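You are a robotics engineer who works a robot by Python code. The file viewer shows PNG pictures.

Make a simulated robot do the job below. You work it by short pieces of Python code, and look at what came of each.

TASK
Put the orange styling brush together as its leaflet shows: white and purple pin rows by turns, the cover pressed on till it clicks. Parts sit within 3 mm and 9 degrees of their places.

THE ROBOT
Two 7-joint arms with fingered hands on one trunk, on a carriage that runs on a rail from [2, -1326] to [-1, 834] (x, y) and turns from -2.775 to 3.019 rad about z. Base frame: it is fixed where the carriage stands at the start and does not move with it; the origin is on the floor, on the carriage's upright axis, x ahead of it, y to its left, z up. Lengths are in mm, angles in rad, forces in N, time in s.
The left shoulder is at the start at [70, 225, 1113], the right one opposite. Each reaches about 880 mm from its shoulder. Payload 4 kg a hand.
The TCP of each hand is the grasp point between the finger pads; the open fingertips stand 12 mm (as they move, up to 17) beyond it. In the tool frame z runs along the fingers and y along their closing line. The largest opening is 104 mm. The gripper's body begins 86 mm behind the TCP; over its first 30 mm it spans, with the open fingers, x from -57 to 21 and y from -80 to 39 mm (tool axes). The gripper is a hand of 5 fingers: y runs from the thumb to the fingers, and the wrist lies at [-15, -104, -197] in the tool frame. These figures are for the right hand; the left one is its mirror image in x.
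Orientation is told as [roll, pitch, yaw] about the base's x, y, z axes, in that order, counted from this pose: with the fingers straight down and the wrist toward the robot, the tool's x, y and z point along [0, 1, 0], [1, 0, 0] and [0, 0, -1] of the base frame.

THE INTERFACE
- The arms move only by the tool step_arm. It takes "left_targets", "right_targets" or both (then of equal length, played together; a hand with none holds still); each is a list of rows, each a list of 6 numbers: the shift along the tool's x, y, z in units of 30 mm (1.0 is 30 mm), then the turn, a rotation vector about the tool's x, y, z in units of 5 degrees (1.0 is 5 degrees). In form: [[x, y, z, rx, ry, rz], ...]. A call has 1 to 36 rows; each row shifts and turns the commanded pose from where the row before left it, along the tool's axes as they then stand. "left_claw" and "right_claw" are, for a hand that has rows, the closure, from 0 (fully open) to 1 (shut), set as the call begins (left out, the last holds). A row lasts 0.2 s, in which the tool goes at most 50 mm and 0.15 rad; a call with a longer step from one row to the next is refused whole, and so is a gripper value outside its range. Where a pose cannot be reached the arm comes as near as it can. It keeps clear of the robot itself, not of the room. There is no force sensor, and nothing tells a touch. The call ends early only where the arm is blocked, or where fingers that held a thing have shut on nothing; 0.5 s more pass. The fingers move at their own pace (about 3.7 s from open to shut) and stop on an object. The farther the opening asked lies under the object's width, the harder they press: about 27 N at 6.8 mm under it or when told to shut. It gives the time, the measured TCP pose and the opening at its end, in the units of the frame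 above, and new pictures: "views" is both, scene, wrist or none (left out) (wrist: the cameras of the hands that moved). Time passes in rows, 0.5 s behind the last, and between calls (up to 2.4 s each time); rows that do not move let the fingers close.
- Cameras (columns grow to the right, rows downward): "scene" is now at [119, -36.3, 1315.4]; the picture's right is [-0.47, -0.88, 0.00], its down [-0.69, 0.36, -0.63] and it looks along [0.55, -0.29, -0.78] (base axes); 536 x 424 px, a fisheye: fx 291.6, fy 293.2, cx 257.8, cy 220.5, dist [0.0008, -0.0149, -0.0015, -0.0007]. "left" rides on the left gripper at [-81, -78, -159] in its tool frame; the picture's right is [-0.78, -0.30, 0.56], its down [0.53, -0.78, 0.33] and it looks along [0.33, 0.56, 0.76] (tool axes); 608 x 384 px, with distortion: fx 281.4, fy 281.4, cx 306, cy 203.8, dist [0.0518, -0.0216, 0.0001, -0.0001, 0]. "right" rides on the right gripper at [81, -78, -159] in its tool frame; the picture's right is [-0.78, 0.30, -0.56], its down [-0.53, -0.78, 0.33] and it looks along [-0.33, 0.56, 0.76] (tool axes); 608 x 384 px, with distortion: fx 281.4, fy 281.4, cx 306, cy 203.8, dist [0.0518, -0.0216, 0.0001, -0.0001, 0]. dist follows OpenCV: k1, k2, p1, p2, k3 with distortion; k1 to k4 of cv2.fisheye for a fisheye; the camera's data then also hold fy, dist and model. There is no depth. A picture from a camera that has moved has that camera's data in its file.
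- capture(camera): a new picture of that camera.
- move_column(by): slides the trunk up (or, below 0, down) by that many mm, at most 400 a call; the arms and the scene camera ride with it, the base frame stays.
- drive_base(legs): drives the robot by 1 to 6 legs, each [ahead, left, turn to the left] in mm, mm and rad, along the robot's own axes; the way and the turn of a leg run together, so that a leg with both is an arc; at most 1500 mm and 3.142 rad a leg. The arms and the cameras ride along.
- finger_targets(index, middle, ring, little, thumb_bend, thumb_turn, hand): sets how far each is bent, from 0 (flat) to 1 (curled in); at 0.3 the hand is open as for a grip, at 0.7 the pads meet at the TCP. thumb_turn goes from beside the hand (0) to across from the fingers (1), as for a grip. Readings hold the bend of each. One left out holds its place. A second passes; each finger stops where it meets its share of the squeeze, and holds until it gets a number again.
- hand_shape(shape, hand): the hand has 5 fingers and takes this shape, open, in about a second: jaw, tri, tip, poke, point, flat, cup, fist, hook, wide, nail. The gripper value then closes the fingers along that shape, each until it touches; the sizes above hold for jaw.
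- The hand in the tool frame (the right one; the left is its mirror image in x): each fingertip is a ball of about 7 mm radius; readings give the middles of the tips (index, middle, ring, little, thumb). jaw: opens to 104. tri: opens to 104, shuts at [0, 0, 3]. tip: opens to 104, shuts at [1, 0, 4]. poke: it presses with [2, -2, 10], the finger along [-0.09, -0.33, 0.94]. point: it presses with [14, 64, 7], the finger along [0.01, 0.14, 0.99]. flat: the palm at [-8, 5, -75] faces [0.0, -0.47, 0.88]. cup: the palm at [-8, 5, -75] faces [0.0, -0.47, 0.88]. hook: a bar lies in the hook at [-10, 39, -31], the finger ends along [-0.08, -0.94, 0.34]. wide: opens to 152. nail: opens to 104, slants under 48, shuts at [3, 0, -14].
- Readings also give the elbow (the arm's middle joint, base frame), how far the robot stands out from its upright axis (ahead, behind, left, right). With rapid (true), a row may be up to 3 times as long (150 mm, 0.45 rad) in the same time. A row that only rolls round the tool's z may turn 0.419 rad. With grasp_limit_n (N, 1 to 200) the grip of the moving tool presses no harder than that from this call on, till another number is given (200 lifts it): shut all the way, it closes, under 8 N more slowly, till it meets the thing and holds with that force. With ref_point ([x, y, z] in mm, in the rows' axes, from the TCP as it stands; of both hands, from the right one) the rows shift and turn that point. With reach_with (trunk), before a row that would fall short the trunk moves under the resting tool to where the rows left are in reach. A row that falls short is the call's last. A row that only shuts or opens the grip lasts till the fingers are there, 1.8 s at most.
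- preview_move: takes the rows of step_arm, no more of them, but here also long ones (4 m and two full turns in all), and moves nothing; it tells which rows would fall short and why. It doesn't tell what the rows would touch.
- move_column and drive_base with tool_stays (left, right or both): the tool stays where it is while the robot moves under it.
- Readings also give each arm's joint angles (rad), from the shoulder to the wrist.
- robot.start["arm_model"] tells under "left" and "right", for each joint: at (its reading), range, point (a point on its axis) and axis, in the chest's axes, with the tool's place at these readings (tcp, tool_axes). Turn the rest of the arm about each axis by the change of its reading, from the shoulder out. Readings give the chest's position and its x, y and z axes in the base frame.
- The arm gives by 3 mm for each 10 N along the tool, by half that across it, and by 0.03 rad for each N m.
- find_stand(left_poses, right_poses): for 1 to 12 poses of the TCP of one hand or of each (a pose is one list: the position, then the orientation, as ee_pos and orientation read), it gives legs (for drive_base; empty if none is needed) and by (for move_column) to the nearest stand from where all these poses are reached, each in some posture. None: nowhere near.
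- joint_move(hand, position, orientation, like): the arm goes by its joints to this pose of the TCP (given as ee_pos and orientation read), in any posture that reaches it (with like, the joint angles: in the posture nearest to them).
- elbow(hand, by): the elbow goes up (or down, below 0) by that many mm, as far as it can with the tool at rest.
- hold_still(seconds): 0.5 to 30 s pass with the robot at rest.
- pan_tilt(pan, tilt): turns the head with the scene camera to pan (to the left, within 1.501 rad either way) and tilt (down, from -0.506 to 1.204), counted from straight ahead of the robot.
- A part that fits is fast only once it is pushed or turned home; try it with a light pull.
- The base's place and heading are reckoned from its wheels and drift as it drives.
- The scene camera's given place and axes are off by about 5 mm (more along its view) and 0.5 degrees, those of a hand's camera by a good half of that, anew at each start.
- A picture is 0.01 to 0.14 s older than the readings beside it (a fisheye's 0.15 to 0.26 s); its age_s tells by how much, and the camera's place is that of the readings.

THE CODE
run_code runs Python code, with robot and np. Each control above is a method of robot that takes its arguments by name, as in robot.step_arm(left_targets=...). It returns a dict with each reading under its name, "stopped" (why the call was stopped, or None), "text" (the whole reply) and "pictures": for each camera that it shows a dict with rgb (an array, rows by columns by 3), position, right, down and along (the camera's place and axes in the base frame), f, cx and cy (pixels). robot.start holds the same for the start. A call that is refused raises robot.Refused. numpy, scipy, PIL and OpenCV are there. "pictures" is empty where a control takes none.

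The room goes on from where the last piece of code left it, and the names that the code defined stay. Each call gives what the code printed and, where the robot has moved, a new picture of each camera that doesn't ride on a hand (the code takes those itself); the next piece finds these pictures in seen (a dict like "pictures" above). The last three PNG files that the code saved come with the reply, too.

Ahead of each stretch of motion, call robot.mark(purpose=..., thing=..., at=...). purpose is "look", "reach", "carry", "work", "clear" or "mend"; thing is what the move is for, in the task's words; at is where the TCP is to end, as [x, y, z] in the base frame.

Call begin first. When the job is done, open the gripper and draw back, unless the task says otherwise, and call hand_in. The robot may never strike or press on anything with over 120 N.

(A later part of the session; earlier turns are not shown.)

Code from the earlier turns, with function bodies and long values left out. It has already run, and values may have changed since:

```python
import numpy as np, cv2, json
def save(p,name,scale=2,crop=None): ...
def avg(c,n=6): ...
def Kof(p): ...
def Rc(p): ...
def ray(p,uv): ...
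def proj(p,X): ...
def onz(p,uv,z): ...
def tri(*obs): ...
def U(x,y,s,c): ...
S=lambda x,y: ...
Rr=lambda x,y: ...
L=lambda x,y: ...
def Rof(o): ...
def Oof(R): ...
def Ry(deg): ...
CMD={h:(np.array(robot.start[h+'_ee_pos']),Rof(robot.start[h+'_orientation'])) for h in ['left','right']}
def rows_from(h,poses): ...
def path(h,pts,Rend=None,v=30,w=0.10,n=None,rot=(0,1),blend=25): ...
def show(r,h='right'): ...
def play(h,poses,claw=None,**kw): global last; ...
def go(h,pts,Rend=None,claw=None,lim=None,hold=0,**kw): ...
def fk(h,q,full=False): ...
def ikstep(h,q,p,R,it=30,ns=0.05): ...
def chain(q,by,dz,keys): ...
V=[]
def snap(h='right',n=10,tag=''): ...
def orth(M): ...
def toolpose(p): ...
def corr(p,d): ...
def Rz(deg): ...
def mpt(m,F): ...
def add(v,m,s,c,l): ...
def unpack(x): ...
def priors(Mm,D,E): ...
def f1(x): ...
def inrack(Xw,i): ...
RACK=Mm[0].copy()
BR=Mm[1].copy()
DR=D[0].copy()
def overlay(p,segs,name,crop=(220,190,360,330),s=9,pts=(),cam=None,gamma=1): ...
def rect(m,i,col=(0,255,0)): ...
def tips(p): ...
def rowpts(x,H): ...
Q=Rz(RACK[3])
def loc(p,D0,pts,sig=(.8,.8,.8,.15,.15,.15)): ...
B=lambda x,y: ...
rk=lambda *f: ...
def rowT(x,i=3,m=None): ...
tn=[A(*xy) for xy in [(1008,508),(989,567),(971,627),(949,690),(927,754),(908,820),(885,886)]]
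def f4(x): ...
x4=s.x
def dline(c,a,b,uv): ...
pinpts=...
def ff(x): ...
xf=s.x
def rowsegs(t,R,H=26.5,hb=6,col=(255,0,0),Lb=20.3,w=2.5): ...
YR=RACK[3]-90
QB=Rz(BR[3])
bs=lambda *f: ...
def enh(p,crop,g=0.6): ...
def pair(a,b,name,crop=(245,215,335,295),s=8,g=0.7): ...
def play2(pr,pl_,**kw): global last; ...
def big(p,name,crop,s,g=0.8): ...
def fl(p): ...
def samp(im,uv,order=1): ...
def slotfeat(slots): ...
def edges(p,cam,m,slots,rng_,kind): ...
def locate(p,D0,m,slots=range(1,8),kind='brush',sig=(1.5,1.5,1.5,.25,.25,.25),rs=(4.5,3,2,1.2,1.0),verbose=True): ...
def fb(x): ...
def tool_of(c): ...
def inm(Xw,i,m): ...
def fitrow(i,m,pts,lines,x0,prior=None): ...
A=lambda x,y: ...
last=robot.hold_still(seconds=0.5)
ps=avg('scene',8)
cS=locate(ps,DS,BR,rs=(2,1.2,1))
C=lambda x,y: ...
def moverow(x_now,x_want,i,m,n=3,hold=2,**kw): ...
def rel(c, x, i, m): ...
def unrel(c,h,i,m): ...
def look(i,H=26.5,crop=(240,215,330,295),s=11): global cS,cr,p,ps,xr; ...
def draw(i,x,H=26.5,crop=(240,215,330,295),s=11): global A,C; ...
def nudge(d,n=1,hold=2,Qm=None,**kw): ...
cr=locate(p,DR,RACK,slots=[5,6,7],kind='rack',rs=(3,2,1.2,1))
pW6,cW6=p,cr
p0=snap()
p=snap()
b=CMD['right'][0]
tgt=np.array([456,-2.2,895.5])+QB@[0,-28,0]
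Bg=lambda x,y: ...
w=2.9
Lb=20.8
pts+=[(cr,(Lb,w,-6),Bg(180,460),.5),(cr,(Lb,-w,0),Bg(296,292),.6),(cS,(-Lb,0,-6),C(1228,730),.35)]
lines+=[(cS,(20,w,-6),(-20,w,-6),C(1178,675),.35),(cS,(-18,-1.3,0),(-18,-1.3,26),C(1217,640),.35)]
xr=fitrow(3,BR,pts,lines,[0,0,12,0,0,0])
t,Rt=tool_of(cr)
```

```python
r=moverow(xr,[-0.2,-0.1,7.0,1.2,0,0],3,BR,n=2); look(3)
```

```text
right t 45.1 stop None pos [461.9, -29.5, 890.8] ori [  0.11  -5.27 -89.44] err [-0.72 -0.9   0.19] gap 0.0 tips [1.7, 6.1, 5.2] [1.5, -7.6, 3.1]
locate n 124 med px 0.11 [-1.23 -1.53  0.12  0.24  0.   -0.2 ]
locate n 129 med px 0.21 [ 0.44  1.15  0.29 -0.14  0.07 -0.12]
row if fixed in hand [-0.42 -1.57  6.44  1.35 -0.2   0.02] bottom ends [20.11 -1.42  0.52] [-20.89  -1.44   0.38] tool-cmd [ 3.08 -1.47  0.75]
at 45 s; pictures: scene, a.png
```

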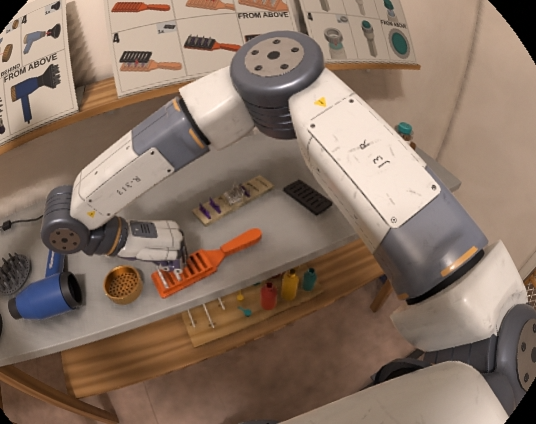

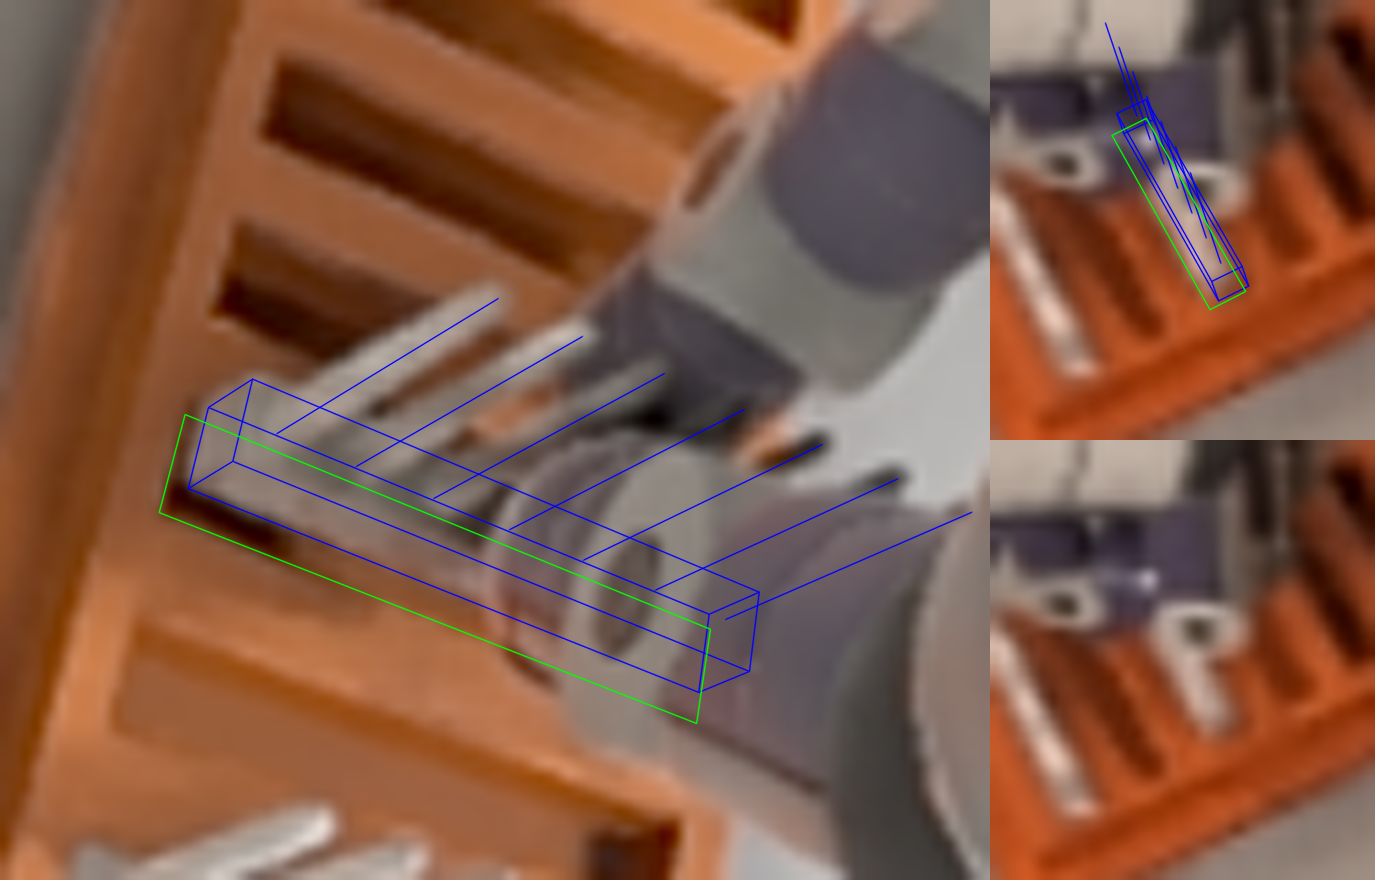

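```python
r=nudge([0.1,1.3,0]); look(3)
```

```text
right t 45.7 stop None pos [462.6, -26.7, 891.8] ori [  0.11  -5.27 -89.44] err [0.08 0.6  1.19] gap 0.0 tips [1.7, 6.1, 5.2] [1.5, -7.6, 3.1]
locate n 132 med px 0.11 [-1.68 -2.22  0.96  0.37  0.08 -0.14]
locate n 128 med px 0.2 [ 0.77  0.82  0.25 -0.14  0.09 -0.1 ]
row if fixed in hand [-0.66  0.08  6.86  1.31 -0.1   0.03] bottom ends [19.85  0.23  0.9 ] [-21.15   0.21   0.83] tool-cmd [ 2.72 -1.15  1.17]
at 46 s; pictures: scene, a.png
```

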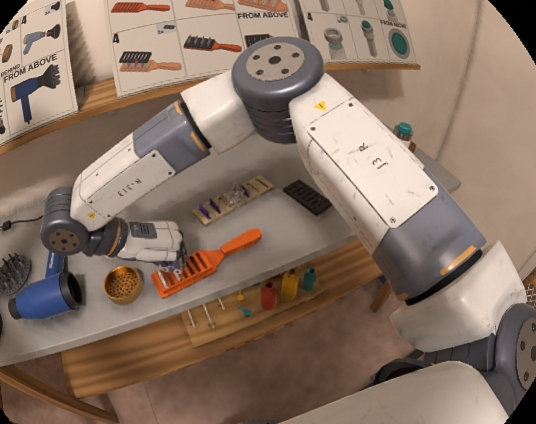

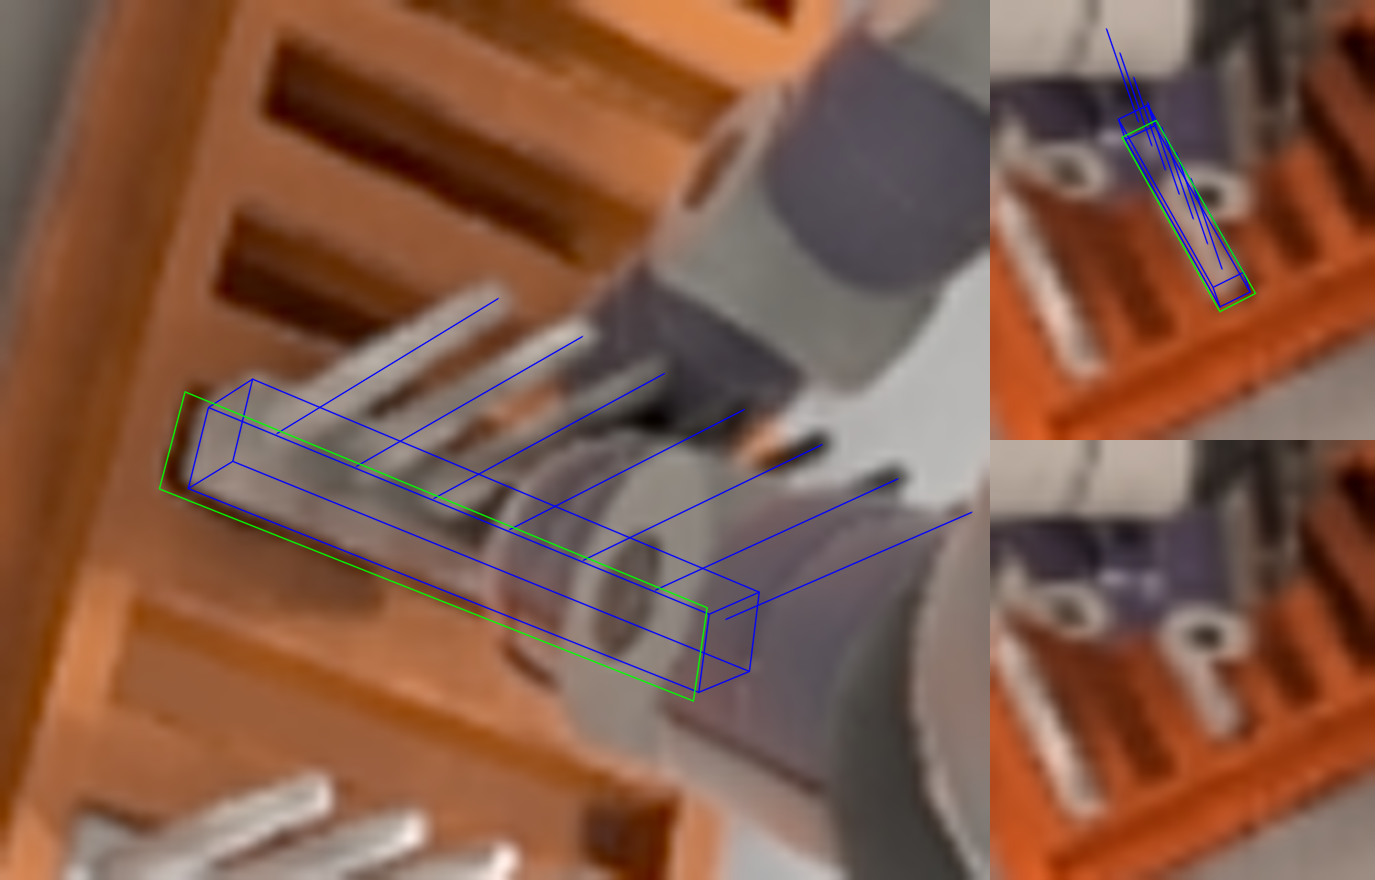

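```python
def slip(a,b,box):
    g=lambda q:cv2.GaussianBlur(q['fl'][...,2]/(q['fl'][...,0]+8),(0,0),.7)
    T=g(a)[box[1]:box[3],box[0]:box[2]]; I=g(b)[box[1]-5:box[3]+5,box[0]-5:box[2]+5]
    c=cv2.resize(cv2.matchTemplate(I,T,cv2.TM_CCOEFF_NORMED),None,fx=10,fy=10,interpolation=cv2.INTER_CUBIC); k=np.unravel_index(c.argmax(),c.shape)
    return (np.array(k[::-1])+.5)/10-.5-5
pp=p; z0=xr[2]
r=nudge([0.1,-0.1,-3.8],n=2,hold=0); look(3); sl=slip(pp,p,(270,239,290,253)); print(sl)
if z0-xr[2]>3.2 and np.abs(sl).max()<.8:
    r=nudge([0,0,-(xr[2]+0.7)],n=2,hold=0); look(3); print(slip(pp,p,(270,239,290,253)))
```

```text
right t 46.4 stop None pos [462.7, -27.7, 888.5] ori [  0.11  -5.27 -89.44] err [ 0.07 -0.32  1.69] gap 0.0 tips [1.7, 6.1, 5.2] [1.5, -7.6, 3.1]
locate n 117 med px 0.11 [-1.9  -1.37 -0.04  0.41  0.1  -0.09]
locate n 120 med px 0.2 [ 0.86  0.86 -0.1  -0.12  0.1  -0.2 ]
row if fixed in hand [-0.53 -0.03  3.38  1.24 -0.24  0.  ] bottom ends [19.99  0.1  -2.53] [-21.     0.1   -2.71] tool-cmd [ 2.69 -1.15  1.49]
[ 0.65 -0.35]
right t 47.1 stop None pos [462.3, -27.9, 883.3] ori [  0.11  -5.27 -89.44] err [-0.33 -0.52  0.57] gap 0.0 tips [1.7, 6.1, 5.2] [1.5, -7.6, 3.1]
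locate n 112 med px 0.12 [-2.05 -1.65  0.23  0.51  0.05 -0.06]
locate n 114 med px 0.2 [ 0.88  0.86  0.11 -0.12  0.08 -0.21]
row if fixed in hand [-0.72 -0.31 -1.92  1.15 -0.27  0.09] bottom ends [19.81 -0.15 -7.82] [-21.19  -0.22  -8.01] tool-cmd [ 2.53 -1.42  0.27]
[ 0.65 -0.35]
at 47 s; pictures: scene, a.png
```

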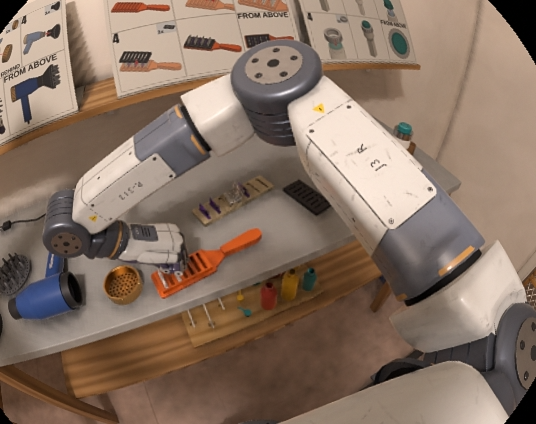

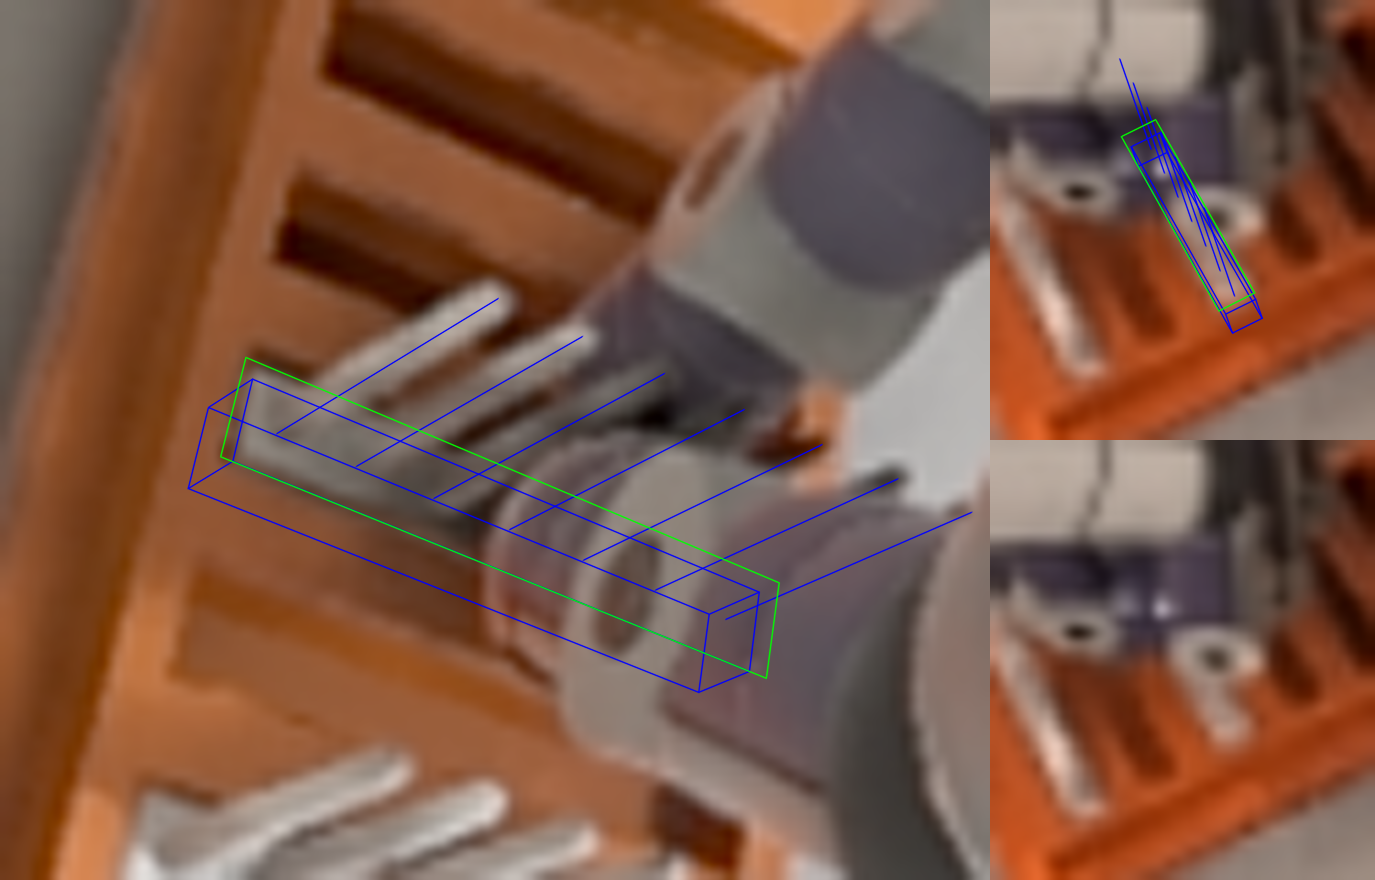

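```python
robot.mark(purpose="clear", thing="second white pin row", at=(CMD['right'][0]+[0,0,25]).tolist())
r=play('right',[CMD['right']],claw=0.915)
p0=snap(); 
r=nudge([0,0,25],n=2,hold=0)
p=snap(); cr=locate(p,DR,BR)
big(p0,'b.png',(235,215,345,325),6)
sg=rowsegs(*rowT(np.zeros(6),1,BR),col=(0,0,255))+rowsegs(*rowT(np.zeros(6),3,BR),col=(0,0,255))
overlay(p,sg,'a.png',crop=(215,225,325,335),cam=cr,s=8,gamma=.7)
# refit the fallen and the leaning row with both views
pF=[v for v in V if v['tag']=='fallen W1'][0]; AF=lambda x,y:U(x,y,9,(200,200)); BF=lambda x,y:U(x,y,11,(185,295))
cF=locate(pF,DR,RACK,slots=[1,2,3],kind='rack',rs=(3,2,1.2,1)); c6=locate(pW6,DR,RACK,slots=[3,5,6,7],kind='rack',rs=(3,2,1.2,1))
pts=[(cF,(Lb,w,-6),AF(662,335),.5),(cF,(Lb,w,0),AF(716,378),.5),(cF,(-Lb,w,-6),AF(383,688),.5),(c6,(Lb,w,0),BF(355,630),.5),(c6,(Lb,w,-6),BF(275,742),.7),(c6,(-18,0,26.5),BF(1103,526),.4),(c6,(-12,0,26.5),BF(1028,482),.5)]
lines=[(cF,(18-6*k,0,0),(18-6*k,0,26),AF(*xy),.3) for k,l in enumerate(pinpts) for xy in l]+[(c6,(18-6*k,0,0),(18-6*k,0,26),BF(*xy),.3) for k,xy in enumerate([(405,625),(488,677),(568,728),(648,780),(727,830),(805,880),(882,925)])]
xf=fitrow(3,RACK,pts,lines,xf[:6])
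pts=[(cF,(18-6*k,0,26.5),uv,.3) for k,uv in enumerate(tn)]+[(c6,(18-6*k,0,26.5),BF(*xy),.3) for k,xy in enumerate([(678,192),(768,222),(857,253),(948,283),(1035,311),(1113,343),(1193,372)])]
x4=fitrow(4,RACK,pts,[],x4,prior=lambda x,t,R:(x[:3]-[0,-1.4,1.5])/[1,.5,.7])
for nm,x,i in [('fallen',xf,3),('lean',x4,4)]:
    t,R=rowT(x,i); print(nm,[inm(t+R@a,4,RACK) for a in [(18,0,26.5),(-18,0,26.5)]])
```

```text
right t 48.5 stop None pos [462.3, -27.9, 883.6] ori [  0.11  -5.27 -89.44] err [-0.33 -0.52  0.87] gap 10.7 tips [0.2, 12.2, 4.7] [-0.4, -13.3, 2.9]
right t 49.3 stop None pos [460.9, -26.8, 908.3] ori [  0.11  -5.27 -89.44] err [-1.73  0.58  0.57] gap 11.0 tips [0.2, 12.2, 4.7] [-0.4, -13.3, 2.9]
locate n 147 med px 0.11 [-1.43 -0.88  0.69  0.12 -0.06 -0.05]
locate n 88 med px 0.28 [-0.34 -0.71  0.15 -0.05 -0.07 -0.25]
locate n 65 med px 0.12 [-0.63  0.19  1.64  0.2  -0.02 -0.02]
row [  1.38 -14.39   5.53  75.44   0.41 -13.66] sd [0.09 0.2  0.17 1.17 0.69 0.37] 
 res [ 0.57 -0.14  0.04 -1.06  1.07  0.13 -0.72  2.51  0.54  1.16  1.99  0.35  2.32 -0.67  0.5  -2.05  0.74 -1.18  0.69  0.36  0.36  0.95 -0.34 -0.64 -0.82 -0.84
 -1.93  0.49  1.05  0.86  0.23  0.23  0.1   0.14 -0.41] 
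 bottom ends [ 22.66 -13.59   3.87] [-17.17  -3.91   4.17]
row [-0.52 -1.54  2.04 31.54  1.25 -0.35] sd [0.27 0.5  0.33 1.29 0.73 0.35] 
 res [ 0.18 -0.6   0.12 -0.6  -0.53 -0.27  0.07 -0.31  0.41  0.07 -0.62  0.53 -0.44  1.87 -0.56 -0.75  0.1  -0.16  0.36 -0.08 -0.65  0.1  -1.09  0.69  0.58 -0.11
  1.06 -0.18 -0.52 -0.27  0.76] 
 bottom ends [19.89  1.48 -3.52] [-21.1    1.73  -2.63]
fallen [array([ 12.87, -15.58,  12.06]), array([-22.12,  -7.08,  12.32])]
lean [array([ 17.89, -15.51,  24.22]), array([-18.1 , -15.29,  25.01])]
at 49 s; pictures: scene, b.png, a.png
```

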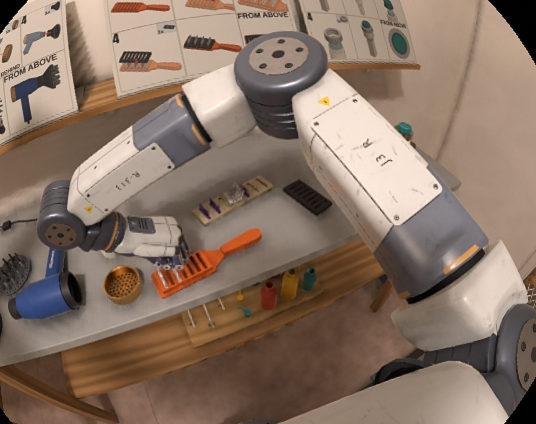

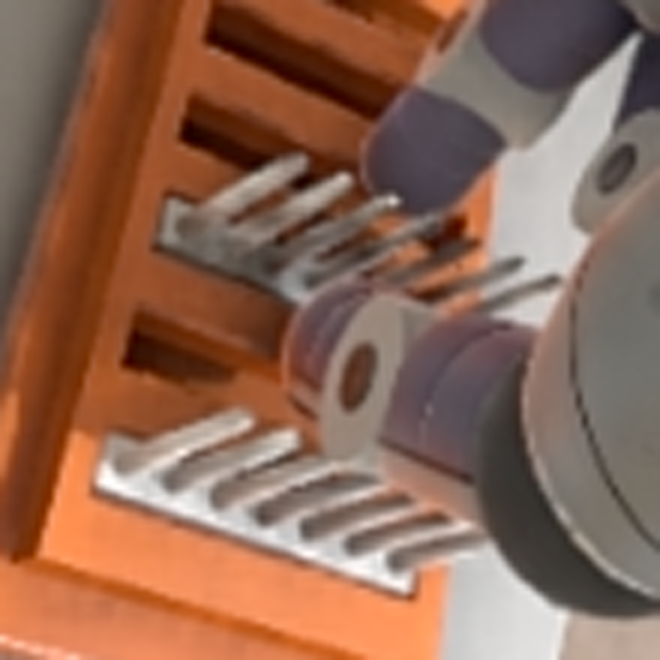

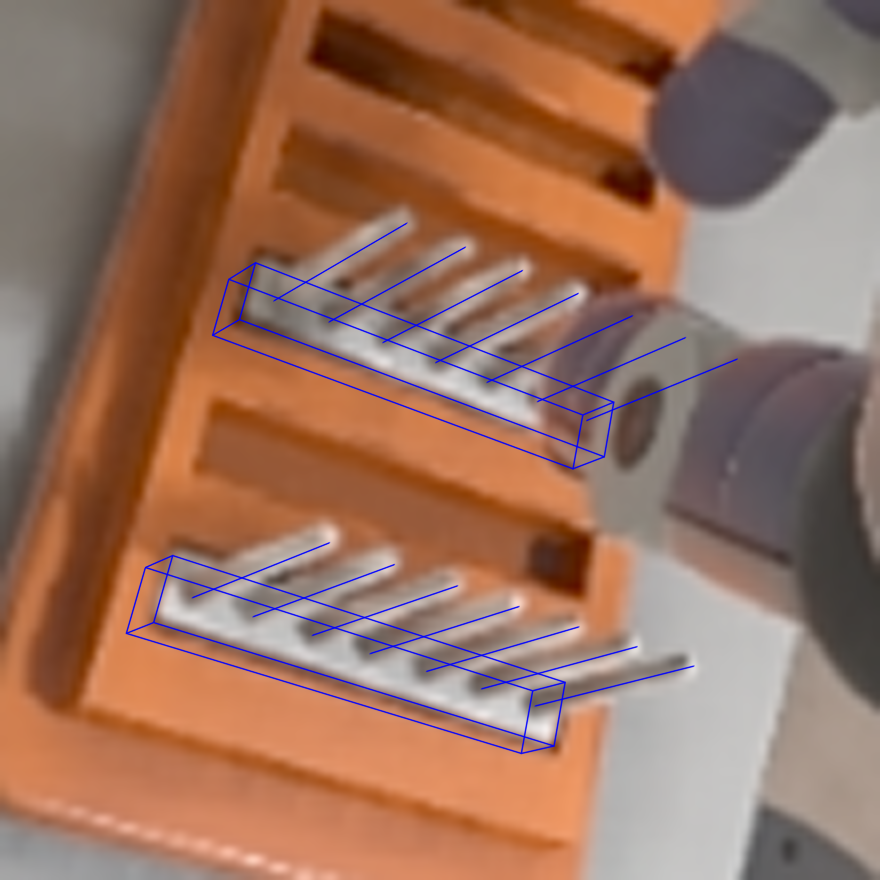

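```python
tgt=rk(4,0,0)+Q@[-3,-12,42]
robot.mark(purpose="reach", thing="third white pin row", at=(rk(4,0,0)+Q@[-3,-12,31]).tolist())
r=go('right',[(CMD['right'][0]+tgt)/2+[0,0,12],tgt],Ry(YR-7),v=36,blend=150,hold=1)
def lookrack(i,slots,crop=(215,205,345,335),s=8,extra=(),sc=False):
    global p,cr,A,ps
    p=snap(); cr=locate(p,DR,RACK,slots=slots,kind='rack',rs=(3,2,1.2,1))
    t,Rt=tool_of(cr); tp=np.array(last['right_fingertips'])[[0,4]]@Rt.T+t
    print('tool-cmd',Q.T@(t-CMD['right'][0]),'tips',inm(tp,i,RACK).ravel())
    overlay(p,list(extra)+sum([rect(RACK,k) for k in slots],[]),'a.png',crop=crop,cam=cr,s=s,gamma=.75)
    A=lambda x,y:U(x,y,s,crop)
    if sc: ps=avg('scene',6); save(ps,'b.png',10,crop=(195,160,275,225))
lookrack(4,[3,5,6,7],extra=rowsegs(*rowT(xf))+rowsegs(*rowT(x4,4),col=(0,0,255)))
```

```text
right t 51.9 stop None pos [617.8, -226.3, 903.2] ori [ -0.23  -0.11 -82.56] err [-0.08 -0.35  0.17] gap 11.0 tips [0.2, 12.2, 4.7] [-0.4, -13.3, 2.9]
locate n 107 med px 0.21 [ 0.99  1.95  0.86  0.59 -0.05  0.04]
tool-cmd [ 1.23 -0.85  1.56] tips [ -3.   -25.03  38.96  -0.59   0.37  40.54]
at 52 s; pictures: scene, a.png
```

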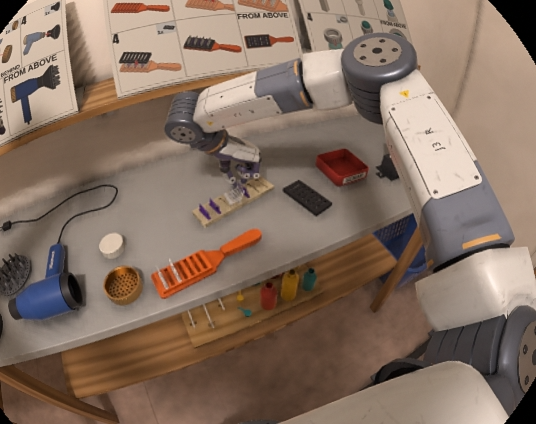

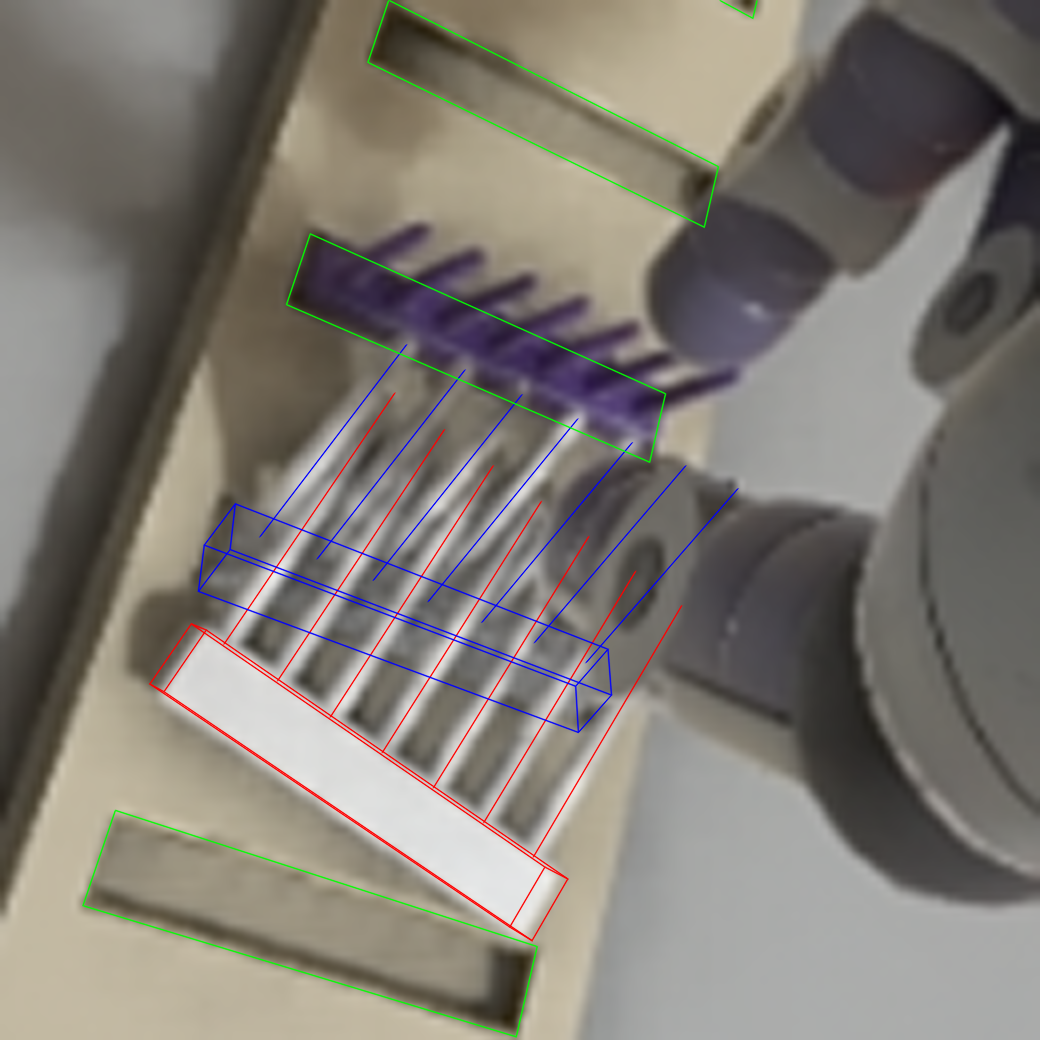

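```python
def steps(ds,Qm,hold=1,**kw):
    b,Rk=CMD['right']; ps_=[(b+Qm@np.array(d,float),Rk) for d in ds]
    return play('right',ps_+[ps_[-1]]*hold,**kw)
i0=np.array([-3,-25,39.])
ds=[np.array(q)-i0 for q in [(-3,-25,33),(-3,-24.6,28),(-3,-22.5,25.5),(-3,-19,24.8),(-3,-15.5,23.5),(-3,-12.3,21.5)]]
robot.mark(purpose="mend", thing="leaning white pin row", at=(CMD['right'][0]+Q@ds[-1]).tolist())
r=steps(ds,Q)
lookrack(4,[3,5,6,7],extra=rowsegs(*rowT(xf)),sc=True)
```

```text
right t 53.6 stop None pos [613.9, -214.6, 886.0] ori [  0.06  -0.11 -82.68] err [-0.82 -0.95  0.47] gap 11.0 tips [0.2, 12.2, 4.7] [-0.4, -13.3, 2.9]
locate n 101 med px 0.21 [ 0.56  1.53  0.6   0.62 -0.01  0.  ]
tool-cmd [ 1.42 -0.48  0.52] tips [ -2.82 -11.96  20.43  -0.4   13.45  22.  ]
at 54 s; pictures: scene, a.png, b.png
```

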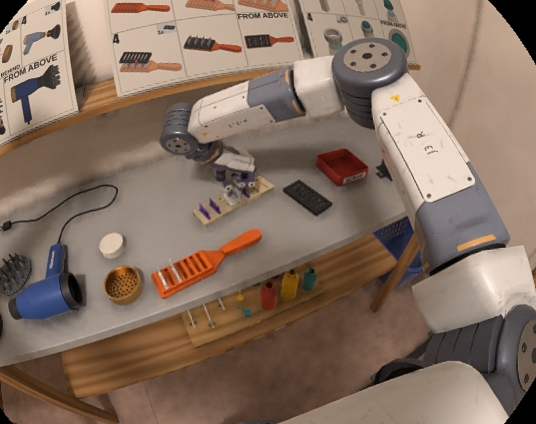

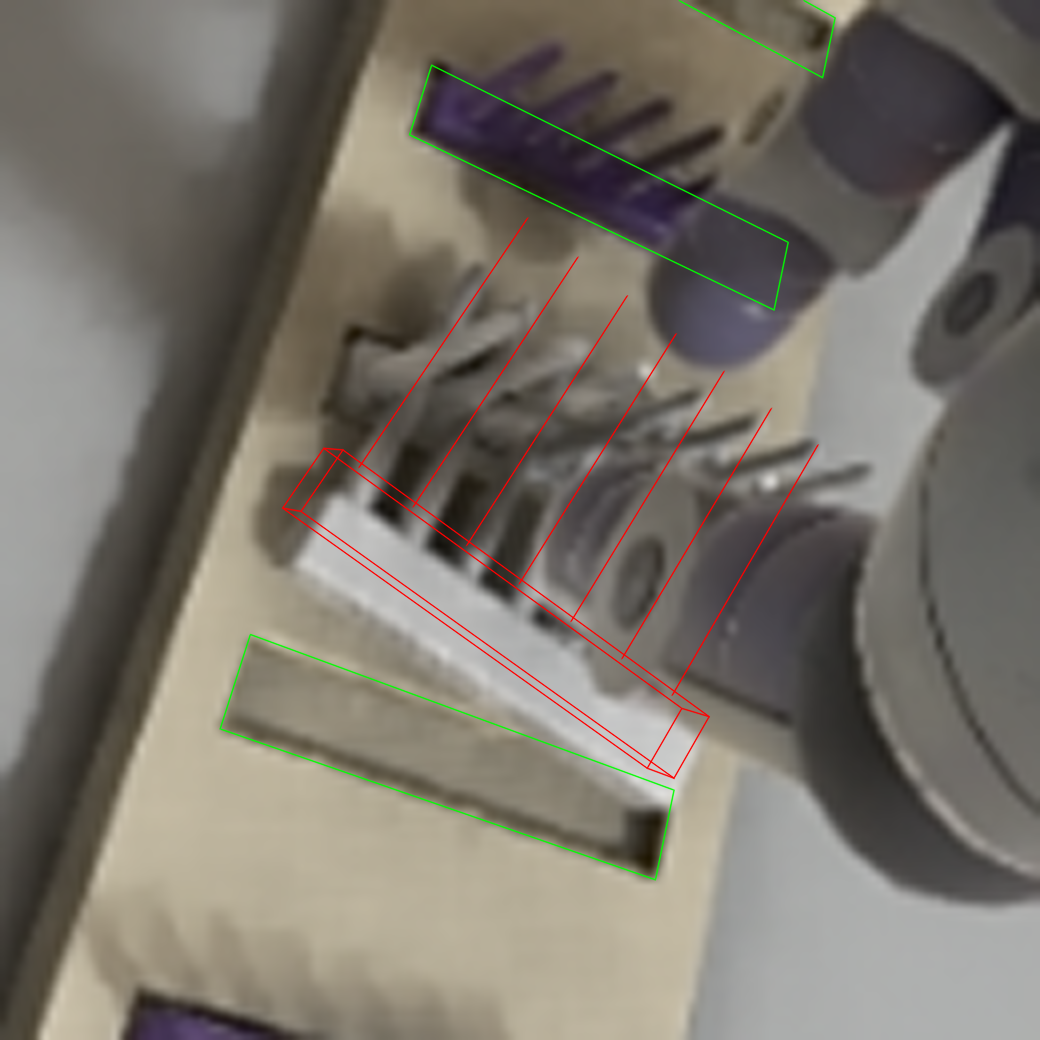

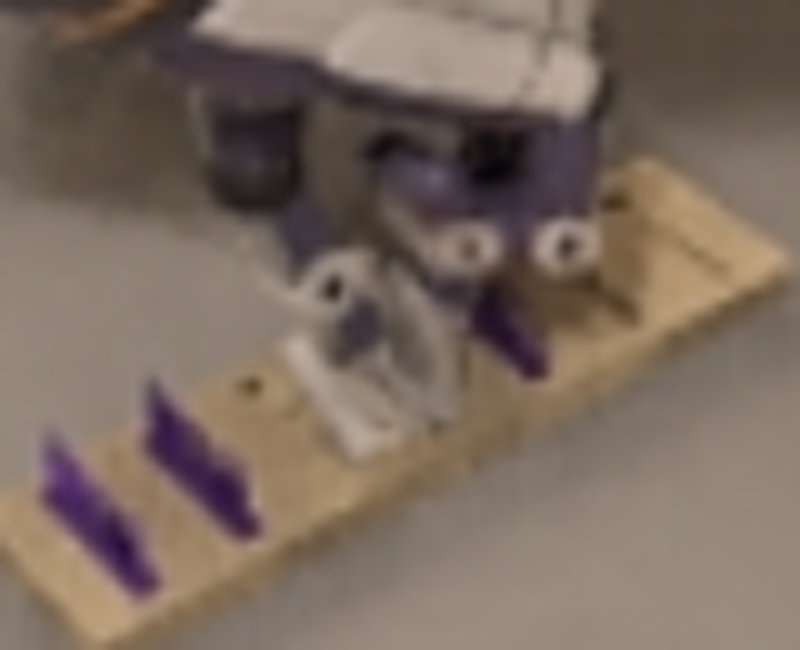

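```python
robot.mark(purpose="reach", thing="third white pin row", at=(CMD['right'][0]+Q@[0.3,-0.7,-1]).tolist())
pPrev,cPrev=p,cr
r=steps([(0.3,-0.7,-1)],Q,hold=1,claw=1.0,grasp_limit_n=4)
lookrack(4,[3,5,6,7],crop=(240,220,330,320),s=12,sc=True)
```

```text
right t 54.5 stop None pos [615.5, -213.7, 883.6] ori [  0.06  -0.11 -82.62] err [ 0.31  0.55 -0.93] gap 0.1 tips [2.0, 6.1, 4.8] [0.2, -6.9, 3.2]
locate n 106 med px 0.2 [ 0.63  0.59  0.62  0.48 -0.01  0.13]
tool-cmd [ 1.38 -0.45  0.86] tips [-0.06 -6.78 19.61 -0.29  6.35 21.12]
at 55 s; pictures: scene, a.png, b.png
```

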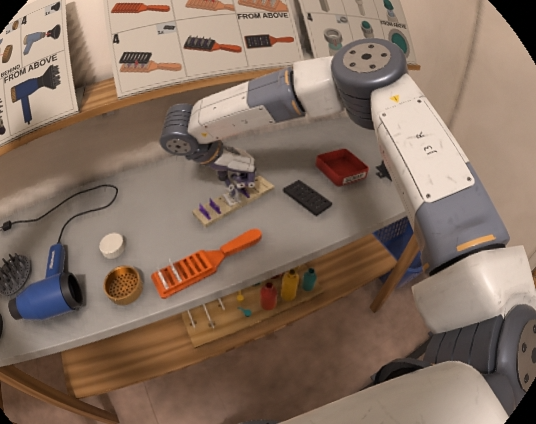

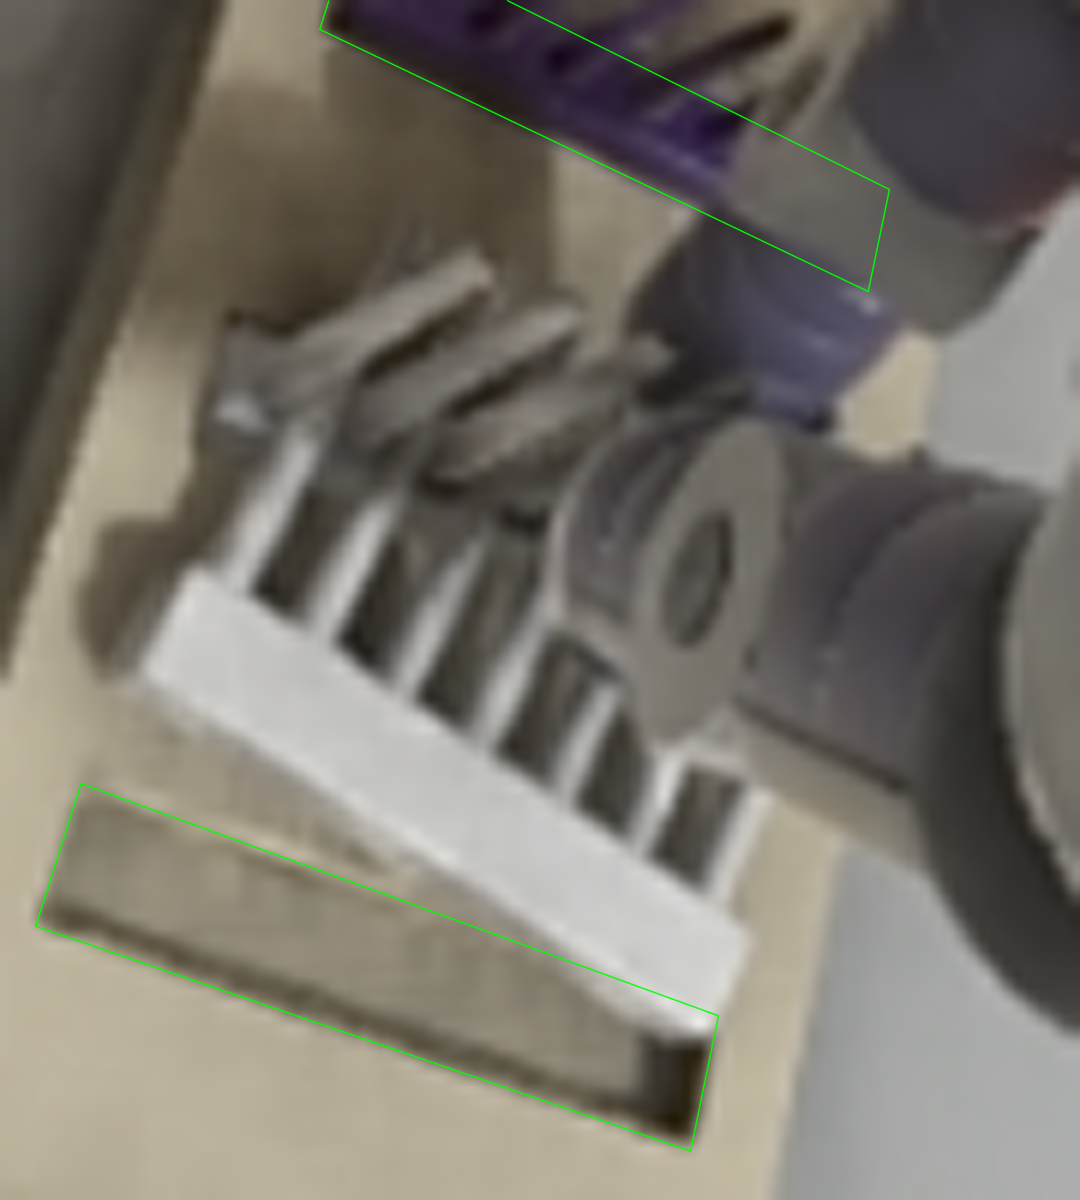

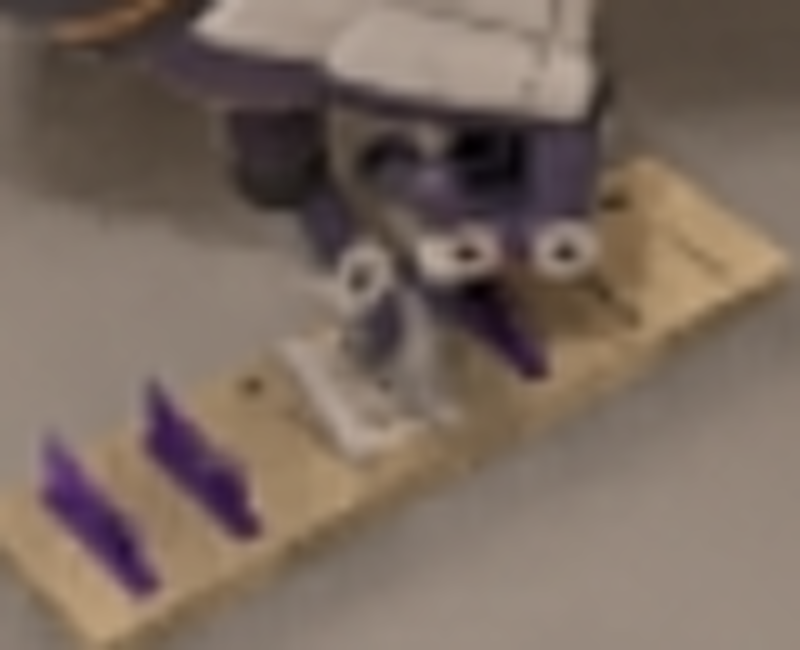

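```python
def onflat(sg=.4): return lambda x,t,R:np.array([((t+R@[a,-w,-6])[2]-RACK[2])/sg for a in(-10,20)])
def rep(x):
    t,R=rowT(x); print('pivot edge',inm(t+R@[Lb,-w,-6],3,RACK),inm(t+R@[-Lb,-w,-6],3,RACK),'tips',inm(t+R@[18,0,26.5],3,RACK),inm(t+R@[-18,0,26.5],3,RACK))
pts=[(cr,(Lb,w,0),A(193,566),.5),(cr,(Lb,w,-6),A(140,668),.7),(cr,(-Lb,w,0),A(754,932),.5),(cr,(-Lb,w,-6),A(707,1038),.5)]
lines=[(cr,(18-6*k,0,0),(18-6*k,0,26),A(*xy),.3) for k,xy in [(0,(236,575)),(0,(303,445)),(1,(320,628)),(1,(380,505)),(2,(402,682)),(2,(466,555)),(3,(482,735)),(3,(540,625)),(4,(562,787)),(4,(608,695)),(5,(640,838)),(6,(716,890)),(6,(762,800))]]
xf=fitrow(3,RACK,pts,lines,xf,prior=onflat()); rep(xf)
xk=fitrow(4,RACK,[(cr,(18-6*k,0,26.5),A(*xy),.4) for k,xy in enumerate([(474,270),(565,318),(655,355)])],[],np.zeros(6),prior=lambda x,t,R:x/[.5,.5,.3,4,.7,1.5])
held=rel(cr,xk,4,RACK)
overlay(p,rowsegs(*rowT(xf))+rowsegs(*rowT(xk,4),col=(0,0,255))+rect(RACK,3),'a.png',crop=(240,220,330,320),cam=cr,s=9,gamma=.7)
```

```text
row [  0.81 -11.62   3.9   80.94   0.65 -11.21] sd [0.24 0.27 0.42 3.28 0.73 0.71] 
 res [ 0.58  0.78 -0.03 -0.08  1.47  1.35  1.79 -0.24  0.83 -1.2   0.62 -1.59  0.55 -0.71  0.3   0.3   0.37  0.12  0.24  0.14  0.85  0.52 -0.33] 
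 bottom ends [22.06 -9.79  2.73] [-18.16  -1.82   3.19]
pivot edge [ 22.23 -10.29  -0.14] [-18.57  -2.2    0.33] tips [ 13.42 -40.8    7.87] [-21.89 -33.8    8.28]
row [ 0.48 -0.08 -0.05  3.2   0.36 -0.33] sd [0.44 0.5  0.3  1.33 0.72 1.25] 
 res [-0.12  0.53  0.22 -0.65  0.27  0.26  0.95 -0.16 -0.17  0.8   0.52 -0.22] 
 bottom ends [20.94  0.14 -6.17] [-20.06   0.37  -5.91]
at 55 s; pictures: a.png
```

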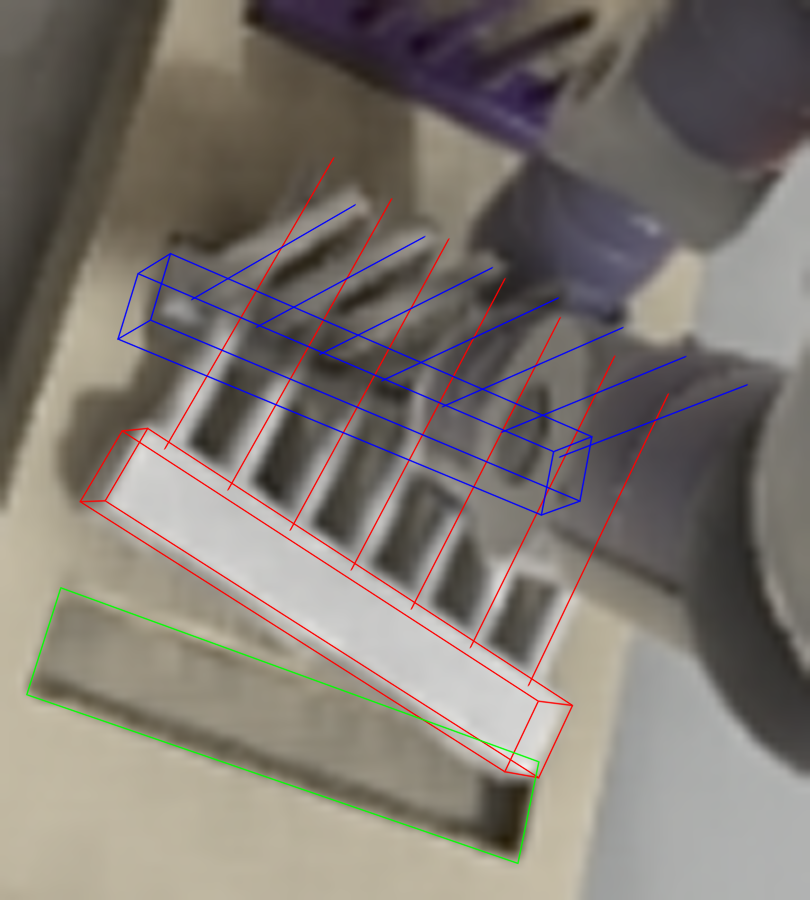

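```python
robot.mark(purpose="mend", thing="fallen white pin row", at=(CMD['right'][0]+Q@[0,17,21]).tolist())
def lookfork():
    global xk
    lookrack(3,[5,6,7],crop=(230,220,330,320),s=11,sc=True)
    xk=unrel(cr,held,3,RACK); print('fork',xk)
    overlay(p,rowsegs(*rowT(xk,3),col=(0,0,255))[:12]+rect(RACK,3),'a.png',crop=(230,220,330,320),cam=cr,s=11,gamma=.65)
r=steps([(0,0,4),(0,0,7.6),(0,2.5,7.8)],Q,hold=2)
lookfork()
```

```text
right t 55.7 stop None pos [615.2, -212.8, 892.5] ori [  0.06  -0.11 -82.62] err [ 0.63 -0.97  0.17] gap 0.1 tips [0.0, 6.1, 5.6] [0.2, -6.9, 3.2]
locate n 81 med px 0.2 [-0.43  0.57  0.46  0.48 -0.1  -0.06]
tool-cmd [ 1.31 -0.81  1.48] tips [ -2.1  -32.39  27.2   -0.38 -19.49  29.55]
fork [  0.42 -25.87   8.37   3.35   0.34  -0.19]
at 56 s; pictures: scene, b.png, a.png
```

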